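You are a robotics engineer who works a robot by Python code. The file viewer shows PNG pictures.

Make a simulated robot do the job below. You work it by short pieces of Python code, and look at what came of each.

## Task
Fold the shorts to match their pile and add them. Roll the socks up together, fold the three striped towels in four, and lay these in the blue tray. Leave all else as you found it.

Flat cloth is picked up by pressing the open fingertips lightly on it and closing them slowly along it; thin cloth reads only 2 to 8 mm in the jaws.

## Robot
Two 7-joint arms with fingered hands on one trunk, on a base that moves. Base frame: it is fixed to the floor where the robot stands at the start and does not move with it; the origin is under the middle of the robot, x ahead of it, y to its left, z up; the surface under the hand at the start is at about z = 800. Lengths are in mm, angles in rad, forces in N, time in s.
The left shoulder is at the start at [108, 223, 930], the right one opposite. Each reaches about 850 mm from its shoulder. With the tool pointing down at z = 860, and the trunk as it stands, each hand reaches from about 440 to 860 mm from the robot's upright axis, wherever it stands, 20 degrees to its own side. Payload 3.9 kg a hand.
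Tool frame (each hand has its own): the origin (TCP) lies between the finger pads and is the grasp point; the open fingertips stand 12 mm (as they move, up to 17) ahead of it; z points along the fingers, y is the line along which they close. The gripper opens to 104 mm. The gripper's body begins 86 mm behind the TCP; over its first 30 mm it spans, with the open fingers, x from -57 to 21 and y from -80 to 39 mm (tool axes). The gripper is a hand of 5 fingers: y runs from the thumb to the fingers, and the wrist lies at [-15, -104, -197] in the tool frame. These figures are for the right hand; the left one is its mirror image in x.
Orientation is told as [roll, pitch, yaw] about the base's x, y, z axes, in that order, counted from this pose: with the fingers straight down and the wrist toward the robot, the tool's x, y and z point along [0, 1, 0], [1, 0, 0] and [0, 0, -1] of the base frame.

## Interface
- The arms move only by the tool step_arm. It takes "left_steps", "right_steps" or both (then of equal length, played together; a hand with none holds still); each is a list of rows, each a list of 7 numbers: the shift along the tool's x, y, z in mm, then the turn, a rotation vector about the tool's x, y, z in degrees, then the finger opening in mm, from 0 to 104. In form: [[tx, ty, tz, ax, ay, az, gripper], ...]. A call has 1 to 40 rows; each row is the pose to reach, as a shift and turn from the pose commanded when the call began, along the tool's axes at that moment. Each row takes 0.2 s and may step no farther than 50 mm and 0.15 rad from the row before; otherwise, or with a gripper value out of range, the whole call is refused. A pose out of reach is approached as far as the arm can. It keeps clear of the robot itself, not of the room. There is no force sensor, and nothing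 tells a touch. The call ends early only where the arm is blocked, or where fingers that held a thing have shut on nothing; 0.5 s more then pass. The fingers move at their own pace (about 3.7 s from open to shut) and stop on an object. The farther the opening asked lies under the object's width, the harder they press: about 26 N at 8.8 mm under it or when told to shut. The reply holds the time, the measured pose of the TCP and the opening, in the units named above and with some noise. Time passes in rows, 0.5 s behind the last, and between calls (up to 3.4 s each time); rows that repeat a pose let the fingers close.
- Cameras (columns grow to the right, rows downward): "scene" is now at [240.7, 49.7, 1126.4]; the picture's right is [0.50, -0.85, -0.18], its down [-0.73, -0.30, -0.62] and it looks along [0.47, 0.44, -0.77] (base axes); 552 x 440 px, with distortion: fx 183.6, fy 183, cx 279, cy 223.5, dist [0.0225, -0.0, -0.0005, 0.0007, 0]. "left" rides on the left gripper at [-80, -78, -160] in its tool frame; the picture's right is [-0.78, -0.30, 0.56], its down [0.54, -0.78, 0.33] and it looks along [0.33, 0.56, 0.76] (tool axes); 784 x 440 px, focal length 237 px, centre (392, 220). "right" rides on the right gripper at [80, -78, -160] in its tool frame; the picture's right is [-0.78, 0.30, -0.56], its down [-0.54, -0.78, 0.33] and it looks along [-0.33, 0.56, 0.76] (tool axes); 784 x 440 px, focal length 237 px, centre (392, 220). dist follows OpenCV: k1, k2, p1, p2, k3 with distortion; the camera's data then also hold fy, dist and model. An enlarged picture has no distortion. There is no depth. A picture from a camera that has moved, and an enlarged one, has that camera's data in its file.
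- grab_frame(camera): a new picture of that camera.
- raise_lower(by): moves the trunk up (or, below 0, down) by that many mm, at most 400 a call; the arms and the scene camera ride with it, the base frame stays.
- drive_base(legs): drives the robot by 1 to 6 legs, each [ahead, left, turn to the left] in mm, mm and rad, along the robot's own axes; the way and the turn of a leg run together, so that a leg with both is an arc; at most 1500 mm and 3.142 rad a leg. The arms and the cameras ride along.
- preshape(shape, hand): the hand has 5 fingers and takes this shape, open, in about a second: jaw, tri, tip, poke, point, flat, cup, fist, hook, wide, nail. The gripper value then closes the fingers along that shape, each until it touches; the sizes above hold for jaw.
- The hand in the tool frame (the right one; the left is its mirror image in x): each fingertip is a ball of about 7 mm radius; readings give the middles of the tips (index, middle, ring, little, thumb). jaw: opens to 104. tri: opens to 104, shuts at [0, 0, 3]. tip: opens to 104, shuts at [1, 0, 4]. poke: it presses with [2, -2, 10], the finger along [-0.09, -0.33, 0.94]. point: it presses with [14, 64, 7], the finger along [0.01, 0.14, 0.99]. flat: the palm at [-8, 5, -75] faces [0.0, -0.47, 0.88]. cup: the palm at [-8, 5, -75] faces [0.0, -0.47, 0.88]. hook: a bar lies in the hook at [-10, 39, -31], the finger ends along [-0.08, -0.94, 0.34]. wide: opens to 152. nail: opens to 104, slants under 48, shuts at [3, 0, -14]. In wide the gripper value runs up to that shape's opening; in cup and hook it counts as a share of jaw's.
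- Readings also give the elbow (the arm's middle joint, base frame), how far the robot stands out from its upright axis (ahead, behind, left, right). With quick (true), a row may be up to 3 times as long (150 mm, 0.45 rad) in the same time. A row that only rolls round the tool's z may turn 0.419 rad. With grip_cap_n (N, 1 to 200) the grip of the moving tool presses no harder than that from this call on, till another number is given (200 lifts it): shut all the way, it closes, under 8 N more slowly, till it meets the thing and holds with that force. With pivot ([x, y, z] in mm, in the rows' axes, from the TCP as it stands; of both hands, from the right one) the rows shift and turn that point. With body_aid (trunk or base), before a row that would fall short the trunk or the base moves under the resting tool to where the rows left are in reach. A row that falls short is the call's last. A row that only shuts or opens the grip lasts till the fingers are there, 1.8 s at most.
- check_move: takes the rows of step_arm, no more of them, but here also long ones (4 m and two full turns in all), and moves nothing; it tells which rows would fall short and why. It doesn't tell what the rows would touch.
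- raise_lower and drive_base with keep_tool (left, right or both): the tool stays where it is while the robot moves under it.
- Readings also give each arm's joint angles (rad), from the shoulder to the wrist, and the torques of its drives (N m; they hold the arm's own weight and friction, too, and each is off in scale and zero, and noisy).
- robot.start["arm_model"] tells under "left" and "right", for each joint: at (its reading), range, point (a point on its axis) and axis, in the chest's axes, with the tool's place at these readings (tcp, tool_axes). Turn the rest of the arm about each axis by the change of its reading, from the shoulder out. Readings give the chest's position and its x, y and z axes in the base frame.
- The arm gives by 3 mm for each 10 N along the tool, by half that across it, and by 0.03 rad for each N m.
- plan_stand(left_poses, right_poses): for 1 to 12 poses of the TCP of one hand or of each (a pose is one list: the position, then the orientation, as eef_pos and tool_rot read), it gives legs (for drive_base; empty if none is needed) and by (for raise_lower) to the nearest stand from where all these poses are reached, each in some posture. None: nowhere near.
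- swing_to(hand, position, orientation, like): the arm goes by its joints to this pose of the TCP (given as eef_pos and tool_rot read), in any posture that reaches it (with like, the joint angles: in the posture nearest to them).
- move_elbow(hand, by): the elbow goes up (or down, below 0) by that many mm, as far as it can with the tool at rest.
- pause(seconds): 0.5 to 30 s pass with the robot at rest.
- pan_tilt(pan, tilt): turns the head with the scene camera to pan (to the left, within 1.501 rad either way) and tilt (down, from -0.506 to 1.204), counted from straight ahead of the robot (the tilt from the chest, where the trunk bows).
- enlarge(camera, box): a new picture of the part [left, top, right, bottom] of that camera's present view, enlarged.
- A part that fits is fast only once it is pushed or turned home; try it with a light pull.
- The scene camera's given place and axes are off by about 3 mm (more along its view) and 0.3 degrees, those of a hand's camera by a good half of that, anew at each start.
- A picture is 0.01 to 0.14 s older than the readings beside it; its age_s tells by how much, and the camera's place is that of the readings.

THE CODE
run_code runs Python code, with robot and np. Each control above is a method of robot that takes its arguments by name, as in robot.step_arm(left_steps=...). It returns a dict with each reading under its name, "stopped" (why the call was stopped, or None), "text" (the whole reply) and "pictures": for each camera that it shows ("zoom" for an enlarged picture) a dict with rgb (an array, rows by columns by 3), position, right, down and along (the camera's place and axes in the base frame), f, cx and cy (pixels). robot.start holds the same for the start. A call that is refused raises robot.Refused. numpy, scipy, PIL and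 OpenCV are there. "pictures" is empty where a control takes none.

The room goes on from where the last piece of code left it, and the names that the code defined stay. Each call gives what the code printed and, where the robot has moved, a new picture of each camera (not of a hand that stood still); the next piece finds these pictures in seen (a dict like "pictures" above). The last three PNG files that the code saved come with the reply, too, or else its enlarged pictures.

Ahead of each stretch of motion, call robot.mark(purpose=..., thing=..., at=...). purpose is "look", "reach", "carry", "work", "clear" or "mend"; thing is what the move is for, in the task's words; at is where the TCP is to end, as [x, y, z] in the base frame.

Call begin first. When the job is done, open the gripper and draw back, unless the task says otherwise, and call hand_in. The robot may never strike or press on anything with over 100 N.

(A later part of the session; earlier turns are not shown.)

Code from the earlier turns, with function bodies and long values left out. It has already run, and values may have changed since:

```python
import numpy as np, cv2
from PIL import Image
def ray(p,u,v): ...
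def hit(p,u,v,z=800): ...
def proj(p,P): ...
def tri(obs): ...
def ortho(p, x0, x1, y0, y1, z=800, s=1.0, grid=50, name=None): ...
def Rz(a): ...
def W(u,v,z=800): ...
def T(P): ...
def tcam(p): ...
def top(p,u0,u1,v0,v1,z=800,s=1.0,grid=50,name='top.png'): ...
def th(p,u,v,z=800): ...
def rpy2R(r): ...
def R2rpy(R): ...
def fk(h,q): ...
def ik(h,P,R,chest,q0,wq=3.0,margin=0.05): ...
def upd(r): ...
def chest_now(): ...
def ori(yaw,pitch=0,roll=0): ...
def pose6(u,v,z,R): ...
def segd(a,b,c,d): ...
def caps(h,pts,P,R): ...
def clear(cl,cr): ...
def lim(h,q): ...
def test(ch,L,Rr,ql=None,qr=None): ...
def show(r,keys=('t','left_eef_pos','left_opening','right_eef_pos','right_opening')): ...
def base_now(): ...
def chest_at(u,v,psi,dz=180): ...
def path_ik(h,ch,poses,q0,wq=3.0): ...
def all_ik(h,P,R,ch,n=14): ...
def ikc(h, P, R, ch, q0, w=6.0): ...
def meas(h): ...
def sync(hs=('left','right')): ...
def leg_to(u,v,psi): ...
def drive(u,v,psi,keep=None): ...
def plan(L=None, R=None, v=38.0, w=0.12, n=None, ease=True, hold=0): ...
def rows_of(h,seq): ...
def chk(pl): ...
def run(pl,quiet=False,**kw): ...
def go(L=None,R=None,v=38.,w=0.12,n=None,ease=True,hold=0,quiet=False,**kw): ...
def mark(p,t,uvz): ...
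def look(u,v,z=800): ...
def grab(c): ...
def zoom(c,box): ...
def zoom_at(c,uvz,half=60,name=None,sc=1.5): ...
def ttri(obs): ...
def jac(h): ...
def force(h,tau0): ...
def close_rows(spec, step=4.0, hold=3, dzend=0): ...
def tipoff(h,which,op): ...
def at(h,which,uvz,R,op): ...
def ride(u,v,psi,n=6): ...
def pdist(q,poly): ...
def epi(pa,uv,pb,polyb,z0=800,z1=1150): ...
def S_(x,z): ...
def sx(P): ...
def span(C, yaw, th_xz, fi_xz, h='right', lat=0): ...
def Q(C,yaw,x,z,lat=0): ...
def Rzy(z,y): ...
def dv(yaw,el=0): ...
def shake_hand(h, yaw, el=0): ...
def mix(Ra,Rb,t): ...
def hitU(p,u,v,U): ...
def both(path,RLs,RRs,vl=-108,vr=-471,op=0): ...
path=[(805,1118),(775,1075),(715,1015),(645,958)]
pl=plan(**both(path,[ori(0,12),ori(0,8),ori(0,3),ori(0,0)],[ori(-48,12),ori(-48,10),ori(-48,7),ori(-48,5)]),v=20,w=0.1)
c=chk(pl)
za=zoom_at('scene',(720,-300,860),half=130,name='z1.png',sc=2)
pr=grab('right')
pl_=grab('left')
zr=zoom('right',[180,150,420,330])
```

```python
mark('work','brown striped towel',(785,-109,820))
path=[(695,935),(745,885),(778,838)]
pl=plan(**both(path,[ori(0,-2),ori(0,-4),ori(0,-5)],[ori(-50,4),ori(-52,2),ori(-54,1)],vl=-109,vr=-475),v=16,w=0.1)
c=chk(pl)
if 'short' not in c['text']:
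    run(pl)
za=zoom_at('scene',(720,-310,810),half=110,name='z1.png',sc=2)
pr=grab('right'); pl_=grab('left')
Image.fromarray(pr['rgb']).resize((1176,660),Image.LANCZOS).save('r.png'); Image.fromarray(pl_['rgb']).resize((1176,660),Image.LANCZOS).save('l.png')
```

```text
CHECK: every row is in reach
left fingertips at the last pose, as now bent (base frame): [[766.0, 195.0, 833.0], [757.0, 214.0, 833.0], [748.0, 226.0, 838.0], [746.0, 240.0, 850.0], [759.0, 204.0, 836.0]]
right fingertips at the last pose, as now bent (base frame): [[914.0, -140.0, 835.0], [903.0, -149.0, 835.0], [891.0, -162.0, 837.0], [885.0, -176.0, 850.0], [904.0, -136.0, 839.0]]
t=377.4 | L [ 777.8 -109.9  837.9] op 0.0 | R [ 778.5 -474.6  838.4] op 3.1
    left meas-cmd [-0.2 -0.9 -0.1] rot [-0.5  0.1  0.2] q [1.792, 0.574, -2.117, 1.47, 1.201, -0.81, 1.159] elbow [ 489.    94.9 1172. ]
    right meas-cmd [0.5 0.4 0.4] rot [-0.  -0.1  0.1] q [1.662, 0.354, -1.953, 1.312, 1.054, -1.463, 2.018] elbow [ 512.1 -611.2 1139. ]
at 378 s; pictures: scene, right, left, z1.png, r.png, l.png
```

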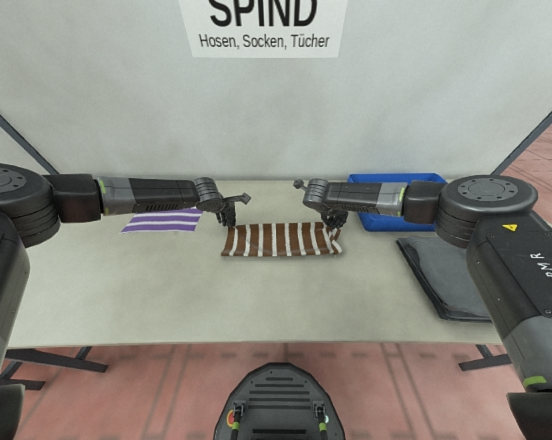

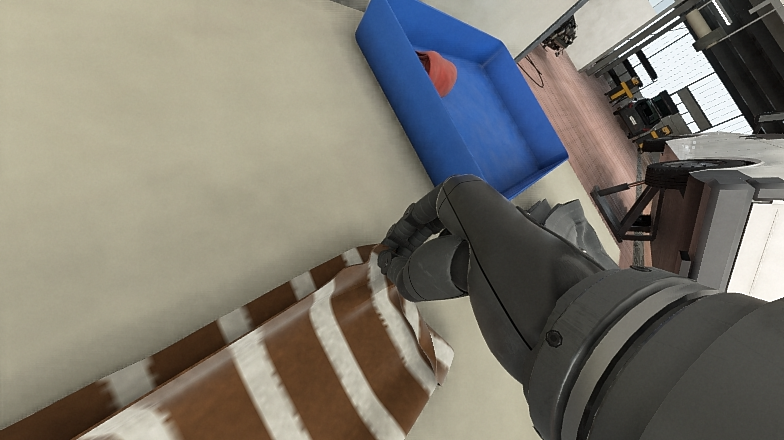

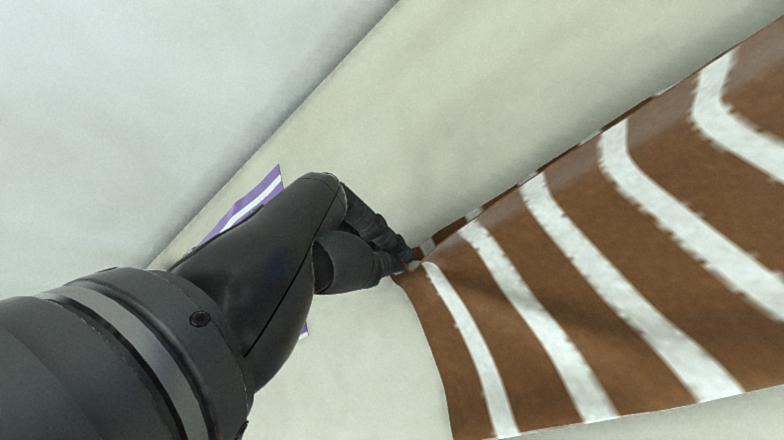

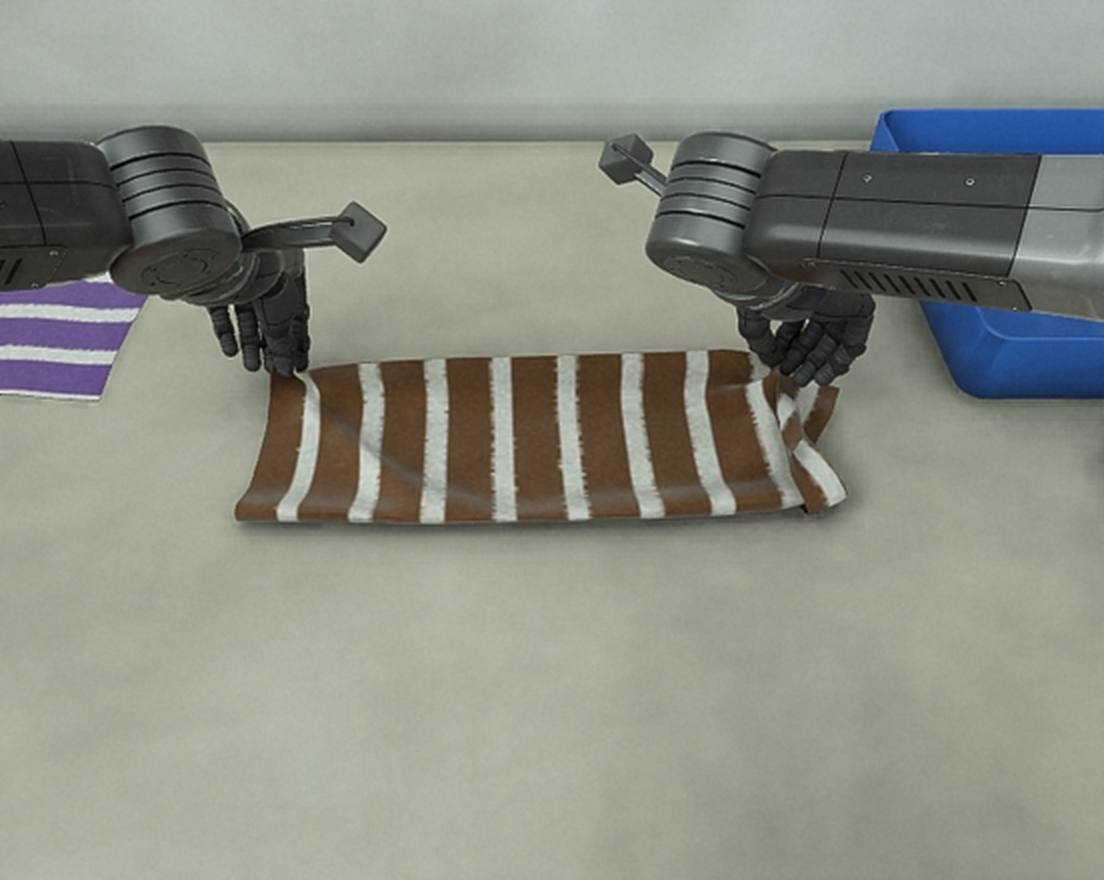

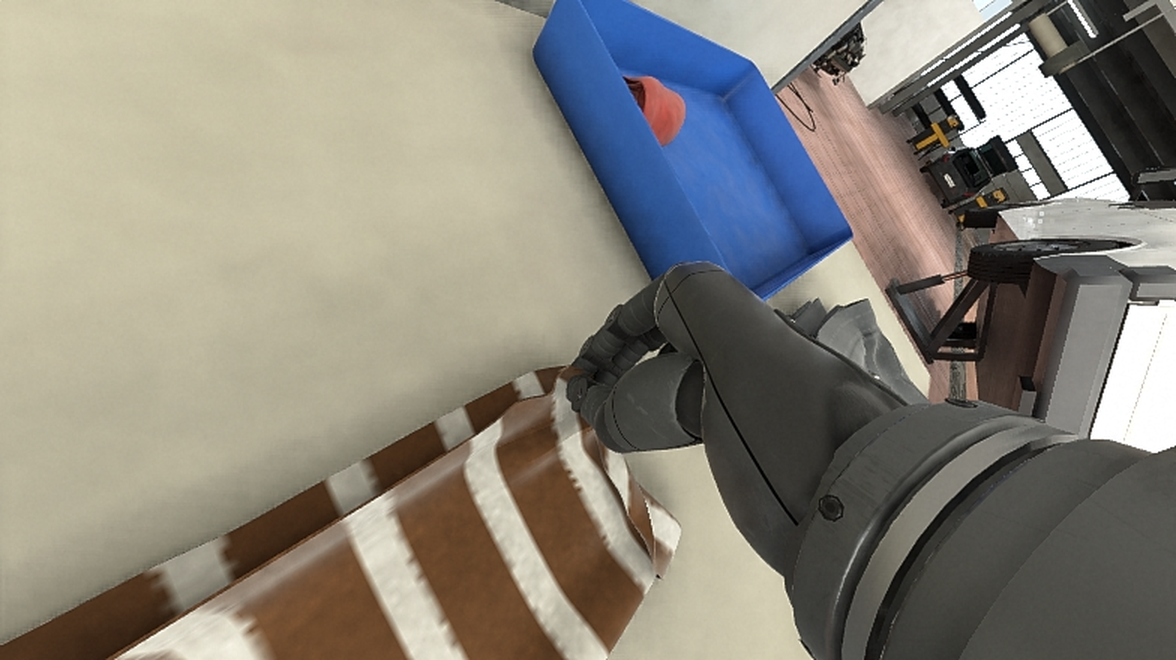

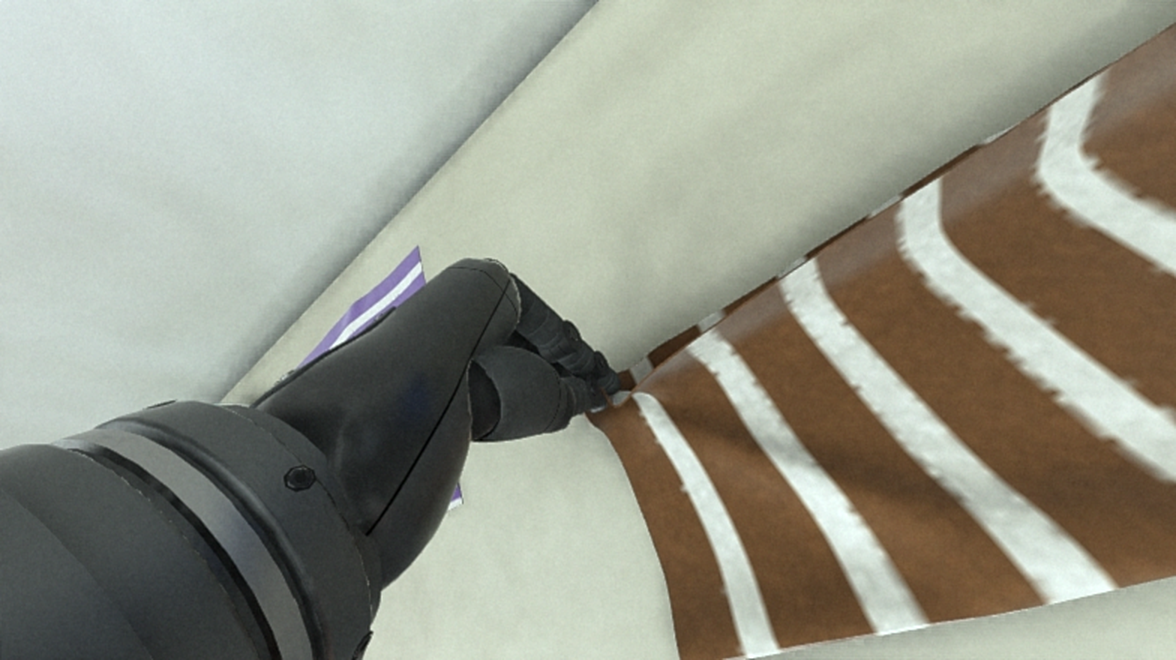

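```python
for uv in [(0,645),(150,572),(330,478),(440,417),(515,374)]: print('low',th(pr,uv[0]/1.5,uv[1]/1.5,803))
for uv in [(620,375),(700,322),(900,195),(1000,132)]: print('lowL',th(pl_,uv[0]/1.5,uv[1]/1.5,803))
# upper edge at stripe ends
print(ttri([(za,632/2,354/2),(pr,372/1.5,502/1.5)]),ttri([(za,698/2,351/2),(pr,488/1.5,428/1.5)]),ttri([(za,501/2,358/2),(pl_,922/1.5,187/1.5)]),ttri([(za,436/2,360/2),(pl_,796/1.5,268/1.5)]))
for uv in [(237,517),(500,520),(800,508),(845,497),(838,387)]: print('near',th(za,uv[0]/2,uv[1]/2,810))
zs=zoom_at('scene',(720,-500,820),half=30,name='z1.png',sc=2)
zr=zoom_at('right',(720,-500,820),half=110,name='z2.png',sc=1.5)
```

```text
low [ 799.6 -288.3  803. ]
low [ 799.  -315.7  803. ]
low [ 800.2 -366.5  803. ]
low [ 802.9 -415.8  803. ]
low [ 806.4 -464.4  803. ]
lowL [ 795.3 -114.6  803. ]
lowL [ 797.8 -173.7  803. ]
lowL [ 800.  -285.1  803. ]
lowL [ 800.7 -327.5  803. ]
(array([ 785.3, -371.9,  840.5]), array([1.3, 1.3])) (array([ 787.9, -421.6,  840.7]), array([0.4, 0.4])) (array([ 779.6, -270.4,  844.3]), array([1.6, 1.6])) (array([ 779.1, -220.8,  842.2]), array([1.6, 1.6]))
near [656.6 -86.  810. ]
near [ 653.3 -270.1  810. ]
near [ 662.6 -481.5  810. ]
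near [ 671.9 -515.5  810. ]
near [ 778.  -535.7  810. ]
at 378 s; pictures: z1.png, z2.png
```

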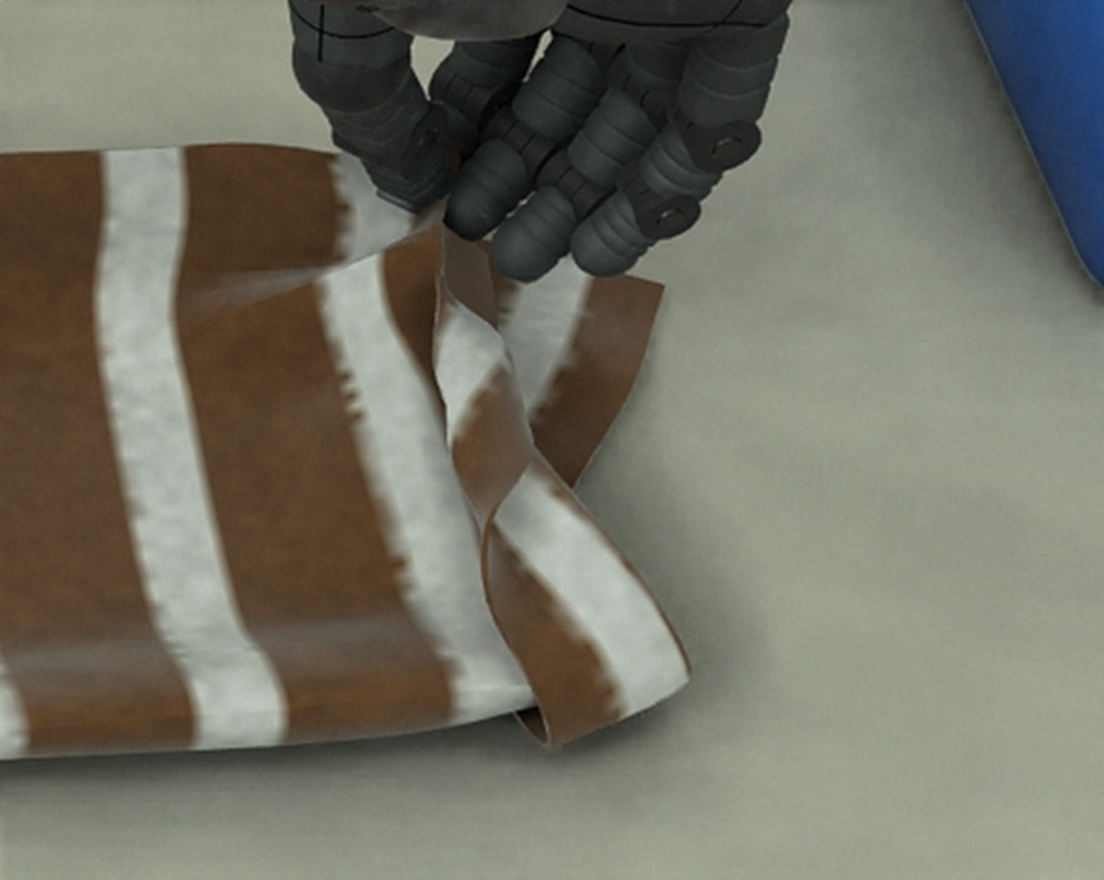

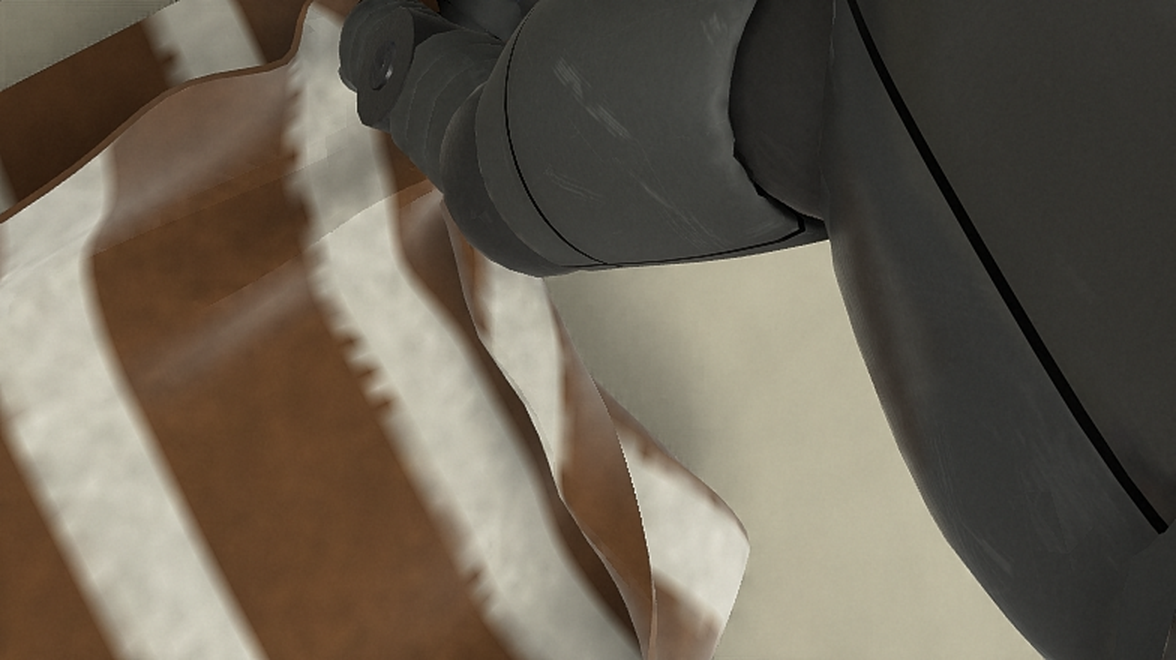

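```python
Rr=ori(-54,1)
go(L=[((785,-109,820),ori(0,-5),0)],R=[((783,-476,822),Rr,0)],v=8,ease=False,quiet=True)
mark('clear','brown striped towel',(770,-510,870))
go(R=[((786,-484,823),Rr,24),((790,-500,830),Rr,34),((765,-510,872),ori(-35,3),34)],v=9,w=0.08)
zs=zoom_at('scene',(720,-490,810),half=36,name='z1.png',sc=2)
zr=zoom_at('right',(720,-500,810),half=130,name='z2.png',sc=1.5)
```

```text
t=381.7 | L [ 785.3 -110.5  821.5] op 0.0 | R [ 765.7 -509.8  871.9] op 33.6
    right meas-cmd [ 0.7  0.2 -0.1] rot [-0.1 -0.3 -0. ] q [1.778, 0.572, -2.012, 1.592, 0.949, -1.297, 1.815] elbow [ 481.5 -676.5 1170. ]
at 382 s; pictures: scene, right, left, z1.png, z2.png
```

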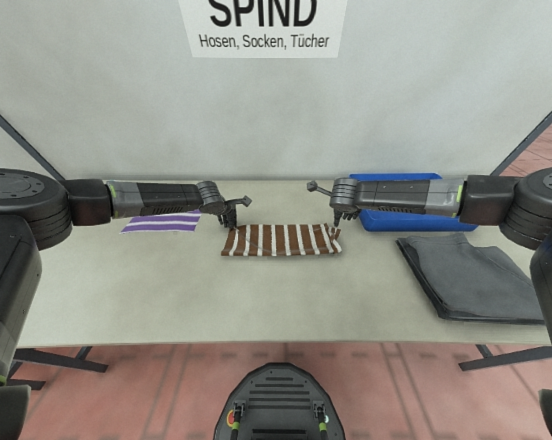

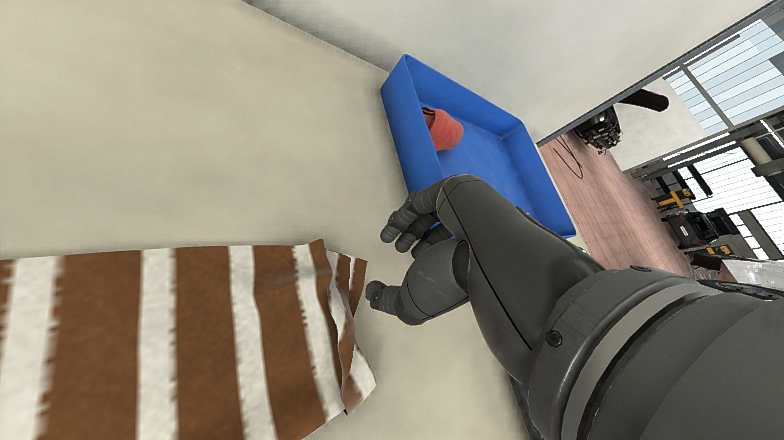

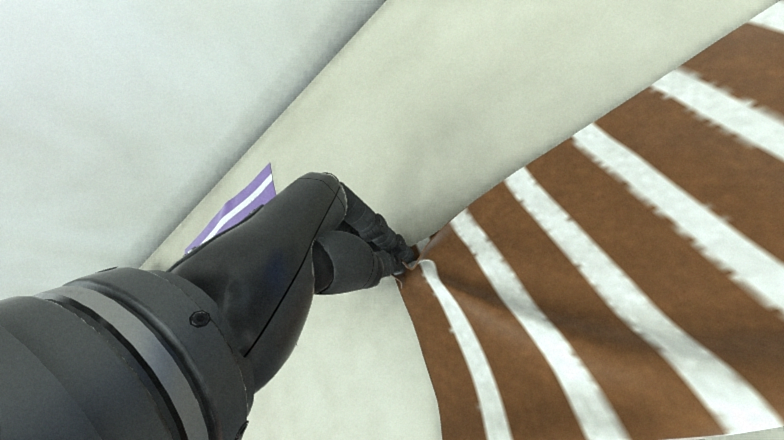

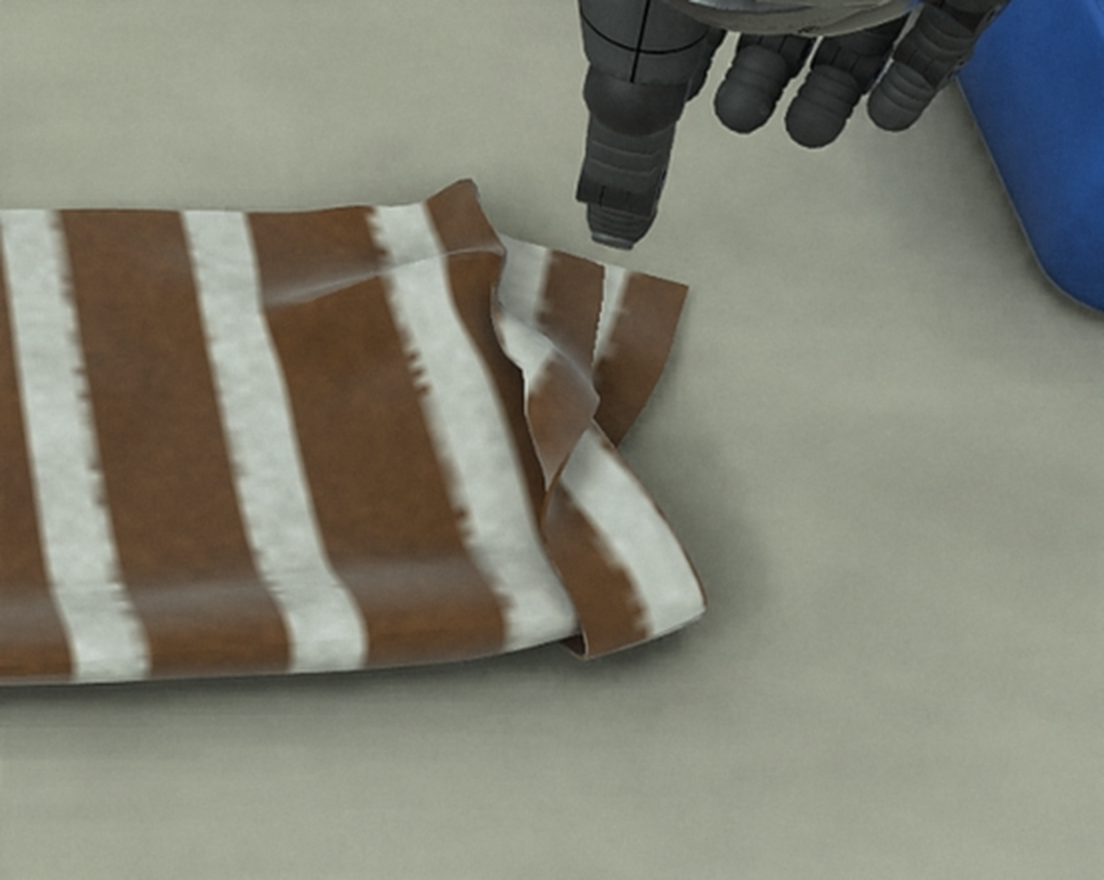

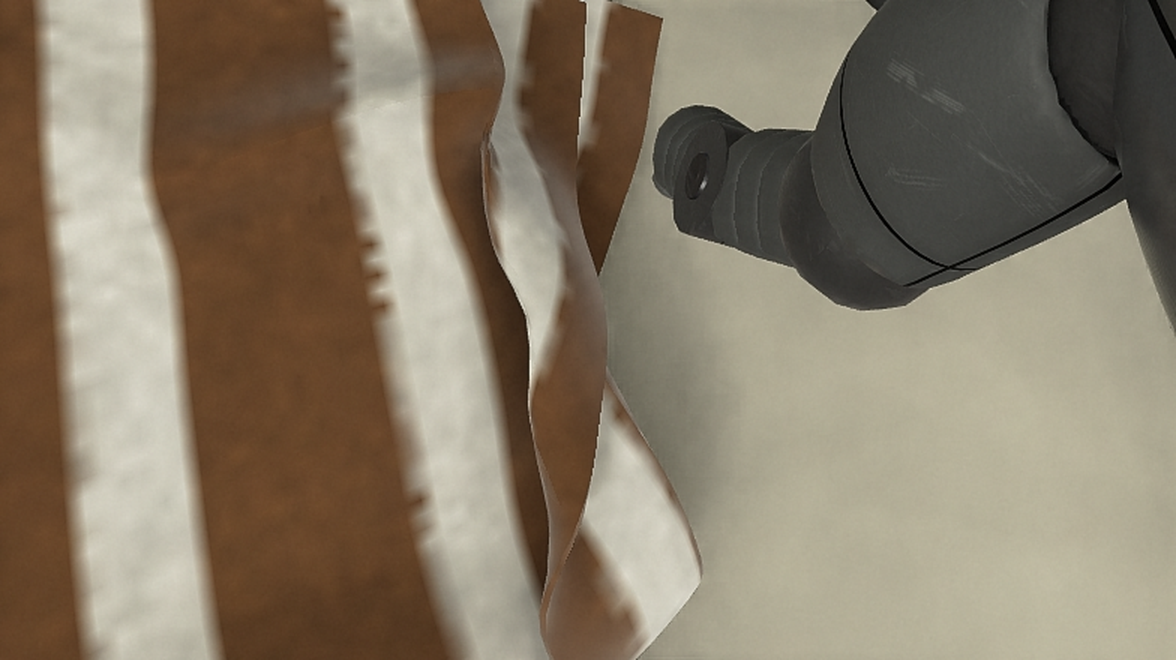

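```python
edge=np.array([(583,0),(578,190),(607,340),(598,460),(580,535),(553,580),(543,620),(550,660)])/1.5
crest=np.array([(483,0),(503,80),(483,150),(490,240),(527,320),(530,410),(550,520),(543,610)])/1.5
for uv in [(597,410),(565,465),(548,505),(545,540),(570,590)]: print('edge',uv,epi(zs,(uv[0]/2,uv[1]/2),zr,edge))
for uv in [(493,295),(523,370),(535,440)]: print('crest',uv,epi(zs,(uv[0]/2,uv[1]/2),zr,crest))
print(ttri([(zs,705/2,607/2),(zr,702/1.5,575/1.5)]),ttri([(zs,688/2,286/2),(zr,662/1.5,18/1.5)]))
for uv in [(585,657),(530,640),(330,660),(480,520)]: print(uv,th(zs,uv[0]/2,uv[1]/2,810))
```

```text
edge (597, 410) [(array([ 737., -505.,  806.]), array([392., 162.]))]
edge (565, 465) [(array([ 697., -482.,  834.]), array([392., 335.]))]
edge (548, 505) [(array([ 688., -478.,  830.]), array([374., 378.]))]
edge (545, 540) [(array([ 683., -477.,  824.]), array([365., 401.]))]
edge (570, 590) [(array([ 681., -486.,  807.]), array([370., 384.]))]
crest (493, 295) [(array([ 763., -481.,  820.]), array([327.,  86.]))]
crest (523, 370) [(array([ 768., -497.,  784.]), array([328.,  79.]))]
crest (535, 440) [(array([ 720., -484.,  815.]), array([352., 237.])), (array([ 730., -489.,  802.]), array([344., 198.])), (array([ 765., -504.,  759.]), array([323.,  96.]))]
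(array([ 671.7, -514. ,  812.1]), array([0.5, 0.5])) (array([ 784.8, -539.9,  798. ]), array([0.9, 0.9]))
(585, 657) [ 659.6 -484.5  810. ]
(530, 640) [ 664.4 -472.8  810. ]
(330, 660) [ 659.  -425.8  810. ]
(480, 520) [ 699.1 -467.7  810. ]
at 382 s; pictures: none, as the robot has not moved
```

```python
RS=ori(-48,28)
mark('mend','brown striped towel',(690,-580,830))
wps=[at('right','thumb',p,RS,58) for p in [(692,-450,850),(688,-455,817),(684,-490,814.5),(678,-522,812.5),(672,-548,812)]]
pl=plan(R=wps,v=13,w=0.1)
c=chk(pl)
if 'short' not in c['text']: run(pl)
zs=zoom_at('scene',(720,-490,810),half=40,name='z1.png',sc=2)
zr=zoom_at('right',(700,-520,810),half=160,name='z2.png',sc=1.5)
```

```text
CHECK: every row is in reach
right fingertips at the last pose, as now bent (base frame): [[884.0, -261.0, 840.0], [877.0, -277.0, 840.0], [869.0, -292.0, 843.0], [858.0, -303.0, 855.0], [842.0, -248.0, 817.0]]
t=386.0 | L [ 785.1 -111.1  821.4] op 0.0 | R [ 693.8 -569.8  832.2] op 58.8
    right meas-cmd [1.1 1.2 0.6] rot [0.4 0.  0. ] q [1.703, 0.55, -2.271, 1.874, 0.559, -1.73, 2.429] elbow [ 485.6 -671.7 1145. ]
at 386 s; pictures: scene, right, z1.png, z2.png
```

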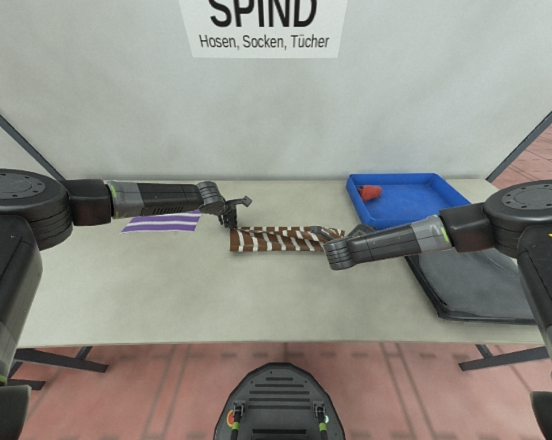

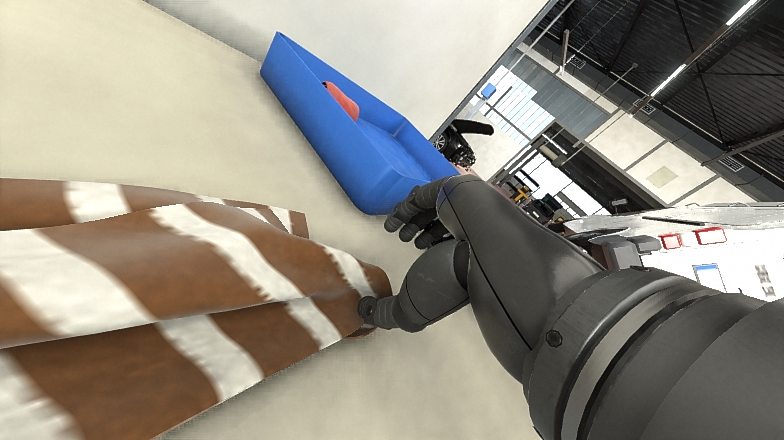

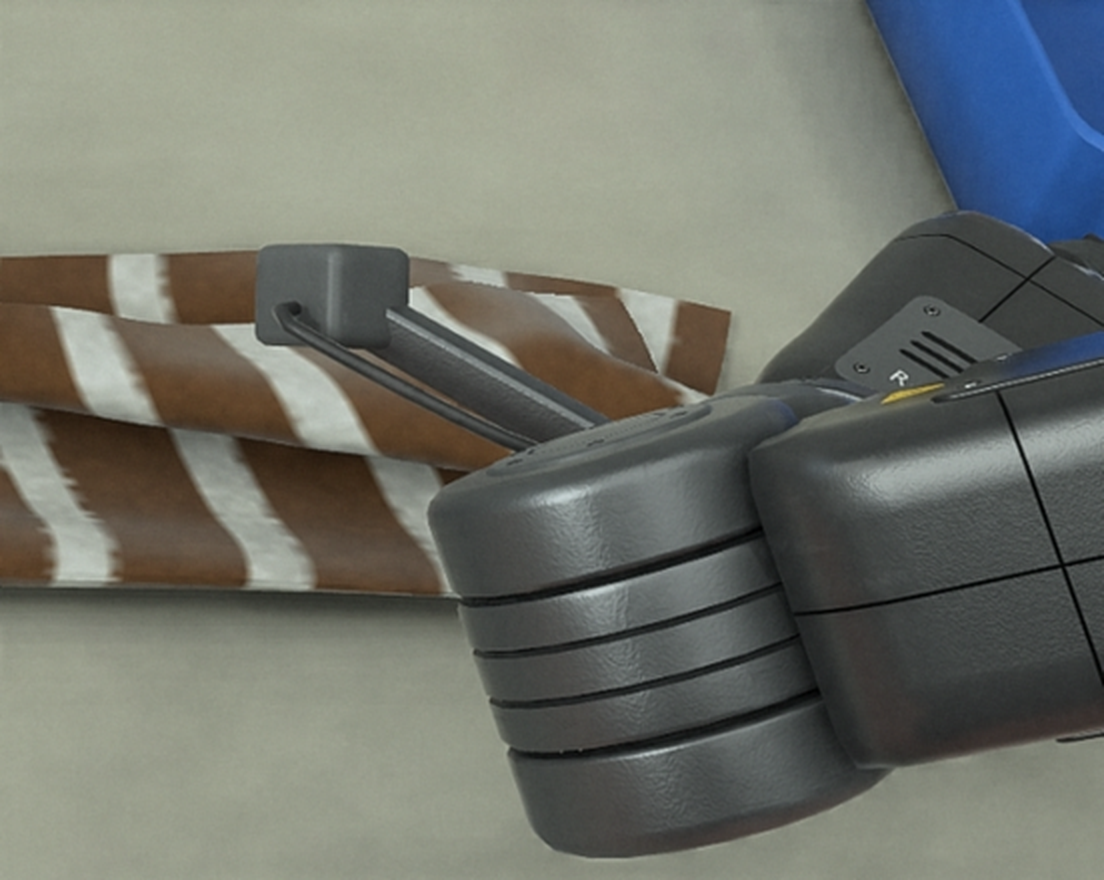

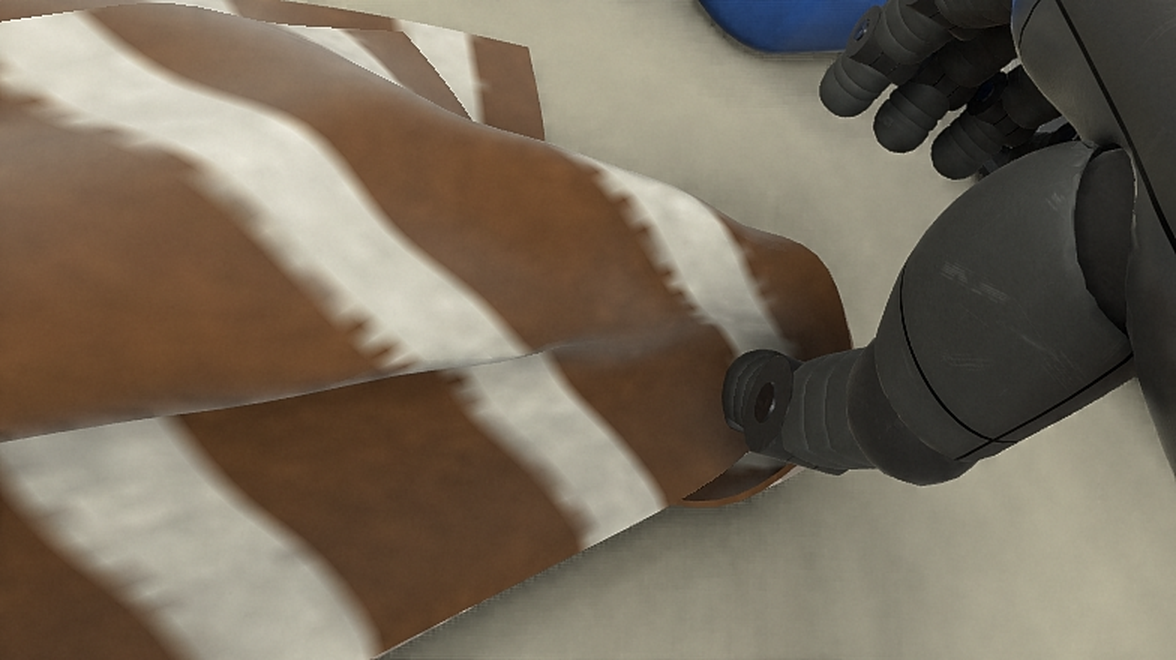

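```python
go(R=[((698,-578,860),ori(-40,22),50),((735,-570,915),ori(0,8),40)],v=22,w=0.12)
zs=zoom_at('scene',(730,-330,810),half=90,name='z1.png',sc=2)
zr=zoom_at('right',(730,-500,810),half=170,name='z2.png',sc=1.5)
zs2=zoom_at('scene',(720,-510,810),half=36,name='z3.png',sc=2)
```

```text
t=389.0 | L [ 785.  -111.   821.2] op 0.0 | R [ 735.9 -570.2  915.5] op 40.3
    right meas-cmd [ 0.9 -0.2  0.5] rot [ 0.1 -0.   0. ] q [1.963, 0.977, -2.133, 1.847, 0.89, -0.798, 1.225] elbow [ 386.7 -775.5 1192. ]
at 389 s; pictures: scene, right, z1.png, z2.png, z3.png
```

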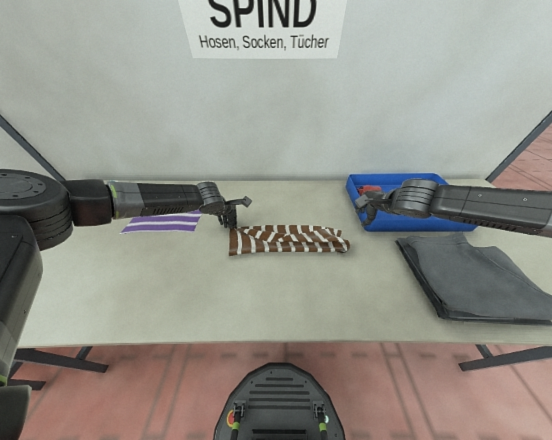

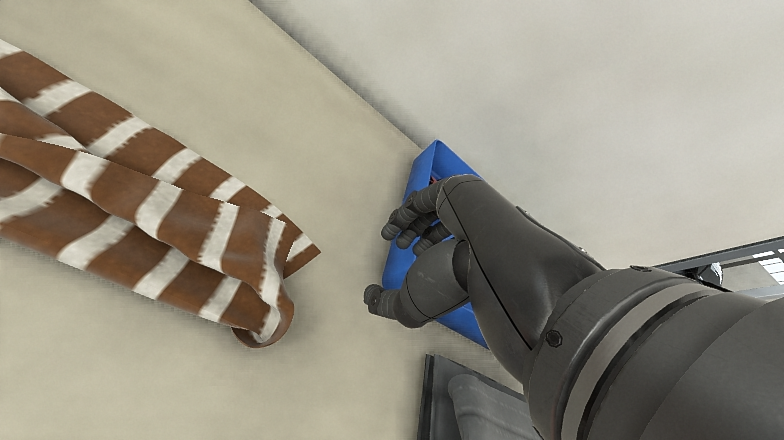

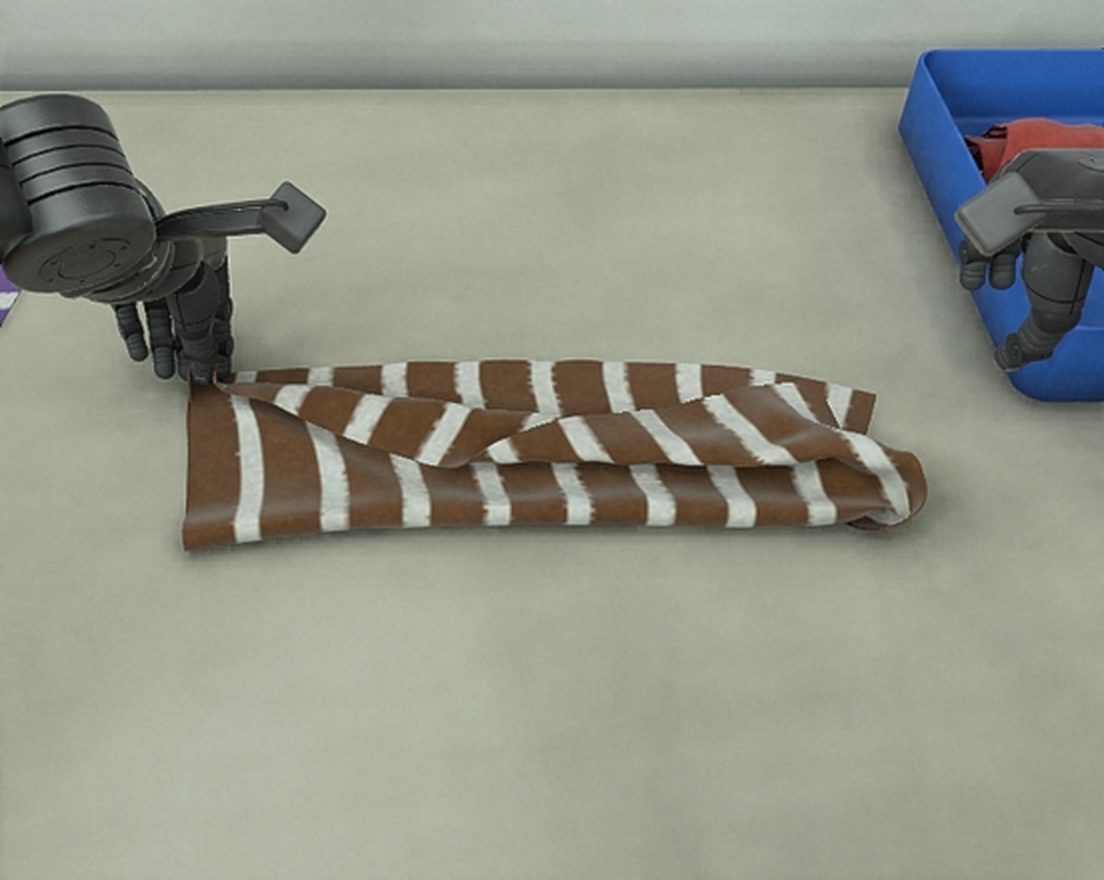

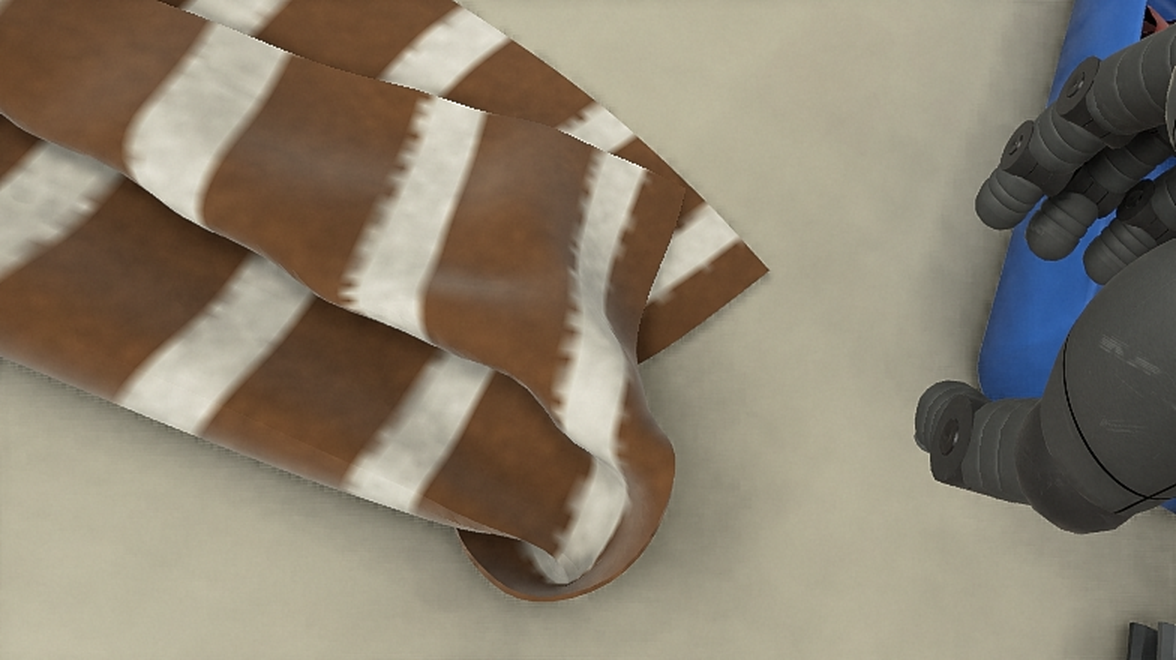

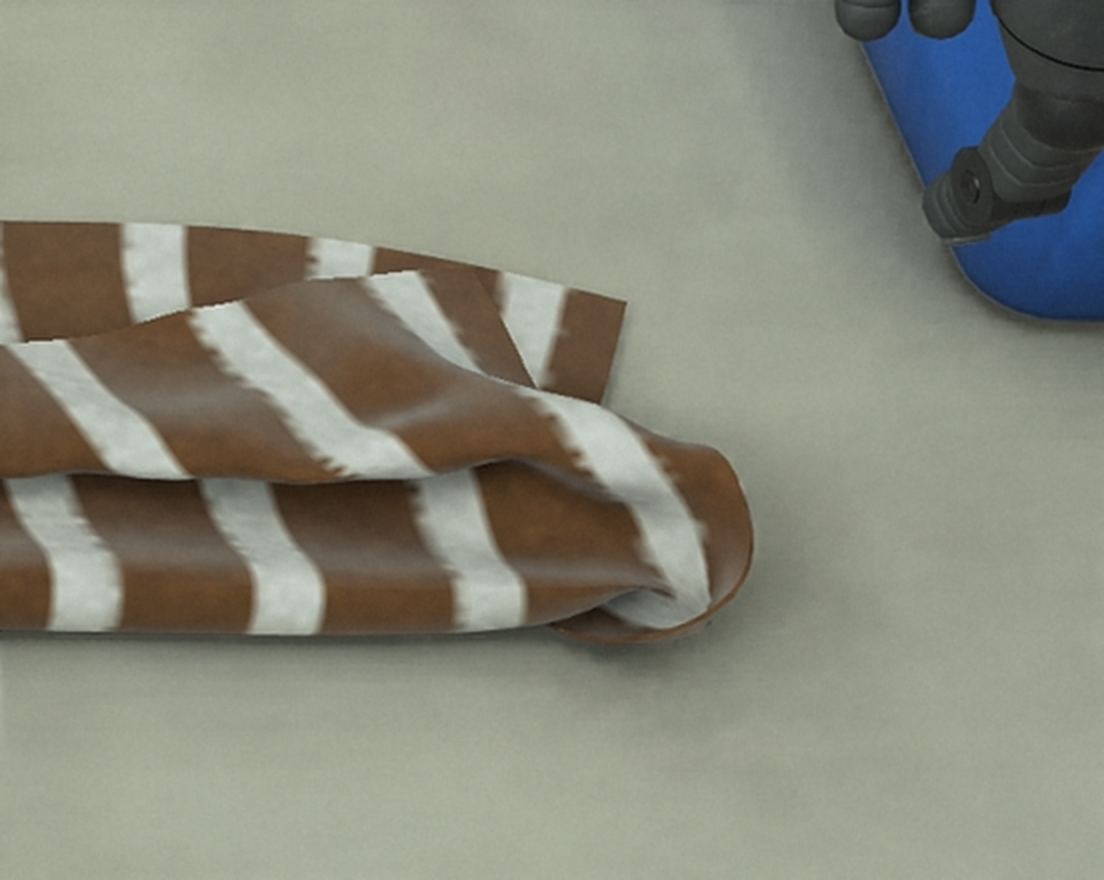

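```python
print('A',ttri([(zs2,472/2,268/2),(zr,686/1.5,187/1.5)]),'D',ttri([(zs2,627/2,302/2),(zr,768/1.5,269/1.5)]))
edge=np.array([(686,187),(668,245),(650,300),(637,345),(640,385),(655,420),(674,455),(668,510),(650,550),(620,580),(580,597),(540,600),(490,580),(460,540)])/1.5
for uv in [(505,325),(535,382),(600,403),(630,425),(665,442),(715,448),(748,500),(750,555),(715,610)]: print('edge',uv,epi(zs2,(uv[0]/2,uv[1]/2),zr,edge))
print('top edge',ttri([(zs2,393/2,273/2),(zr,622/1.5,160/1.5)]),ttri([(zs2,216/2,305/2),(zr,460/1.5,105/1.5)]),ttri([(zs2,35/2,341/2),(zr,255/1.5,38/1.5)]))
zr2=zoom_at('right',(760,-510,815),half=55,name='z2.png',sc=1.5)
zl=zoom_at('left',(760,-510,815),half=70,name='z3.png',sc=1.5)
```

```text
A (array([ 787.5, -502.6,  805.7]), array([1.7, 1.7])) D (array([ 777.1, -540.8,  803.5]), array([1.9, 1.9]))
edge (505, 325) [(array([ 763., -507.,  808.]), array([444., 168.]))]
edge (535, 382) [(array([ 746., -511.,  806.]), array([432., 204.]))]
edge (600, 403) [(array([ 719., -515.,  830.]), array([426., 246.]))]
edge (630, 425) [(array([ 713., -521.,  829.]), array([431., 267.]))]
edge (665, 442) [(array([ 659., -501.,  890.]), array([314., 372.])), (array([ 708., -528.,  830.]), array([440., 287.]))]
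edge (715, 448) [(array([ 657., -511.,  890.]), array([349., 395.])), (array([ 696., -534.,  842.]), array([448., 316.]))]
edge (748, 500) [(array([ 666., -528.,  861.]), array([404., 391.])), (array([ 680., -537.,  842.]), array([436., 362.]))]
edge (750, 555) []
edge (715, 610) [(array([ 671., -535.,  813.]), array([396., 394.])), (array([ 695., -550.,  779.]), array([438., 356.]))]
top edge (array([ 783.2, -481. ,  808.3]), array([1.3, 1.3])) (array([ 774.4, -434.5,  805.3]), array([0.8, 0.8])) (array([ 762.4, -386.6,  805. ]), array([0.6, 0.6]))
at 389 s; pictures: z2.png, z3.png
```

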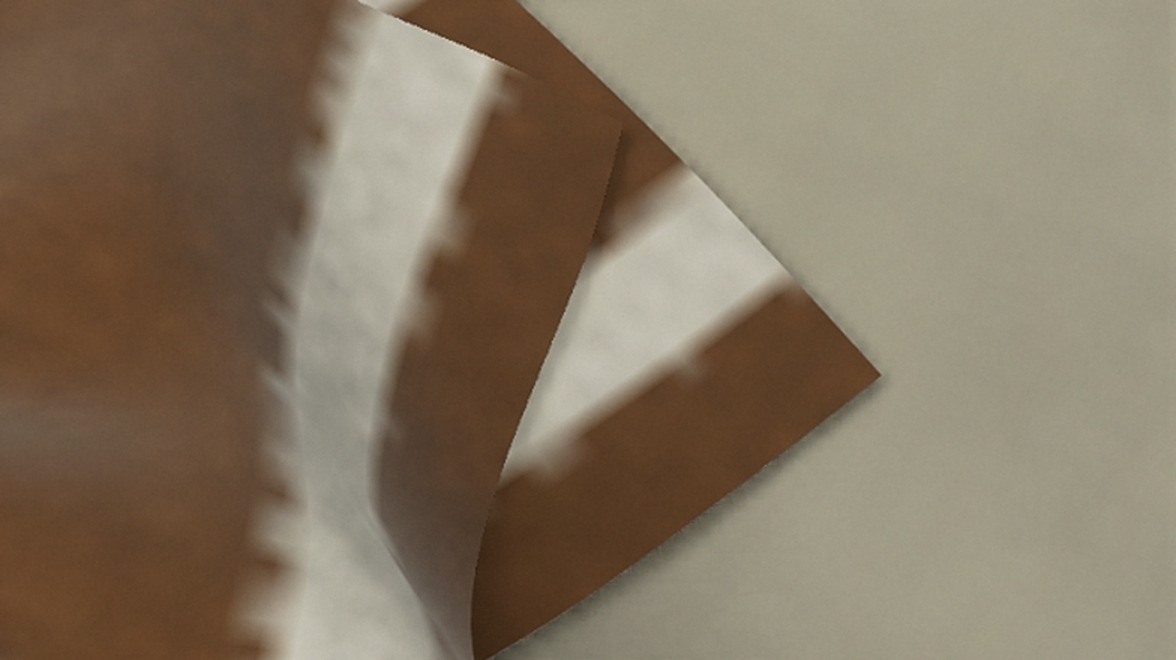

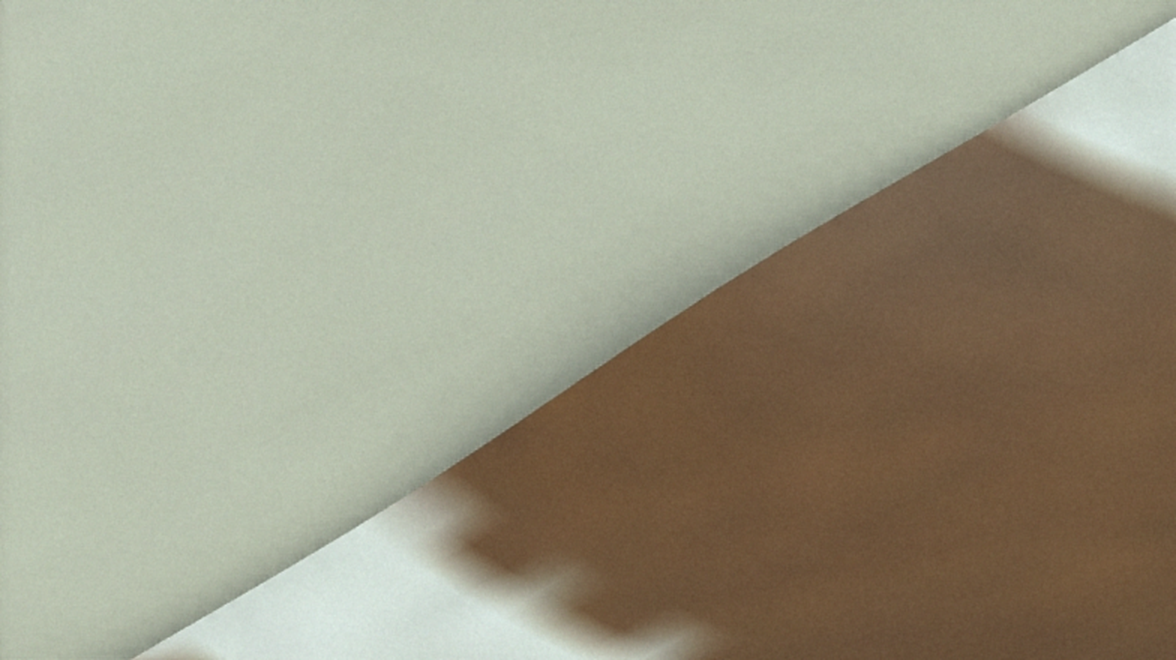

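```python
mark('mend','brown striped towel',(715,-265,1385))
pl=plan(L=[((783,-125,900),ori(-3,3),0),((770,-190,1080),ori(-20,20),0),((740,-245,1260),ori(-50,38),0),((715,-265,1385),ori(-72,48),0)],v=32,w=0.11)
c=chk(pl)
if 'short' not in c['text']:
    run(pl); look(715,-280,1050)
za=zoom_at('scene',(715,-270,1080),half=105,name='z1.png',sc=2)
```

```text
CHECK: every row is in reach
left fingertips at the last pose, as now bent (base frame): [[761.0, 23.0, 1385.0], [776.0, 37.0, 1384.0], [782.0, 51.0, 1384.0], [789.0, 66.0, 1395.0], [765.0, 33.0, 1385.0]]
t=394.5 | L [ 715.5 -265.4 1385. ] op 0.0 | R [ 736.  -569.9  915.1] op 40.3
    left meas-cmd [ 0.5 -0.4  0. ] rot [0.  0.1 0. ] q [2.021, 0.555, -1.183, 1.171, 2.375, -0.895, -0.532] elbow [ 470.1   88.7 1253. ]
at 398 s; pictures: scene, left, z1.png
```

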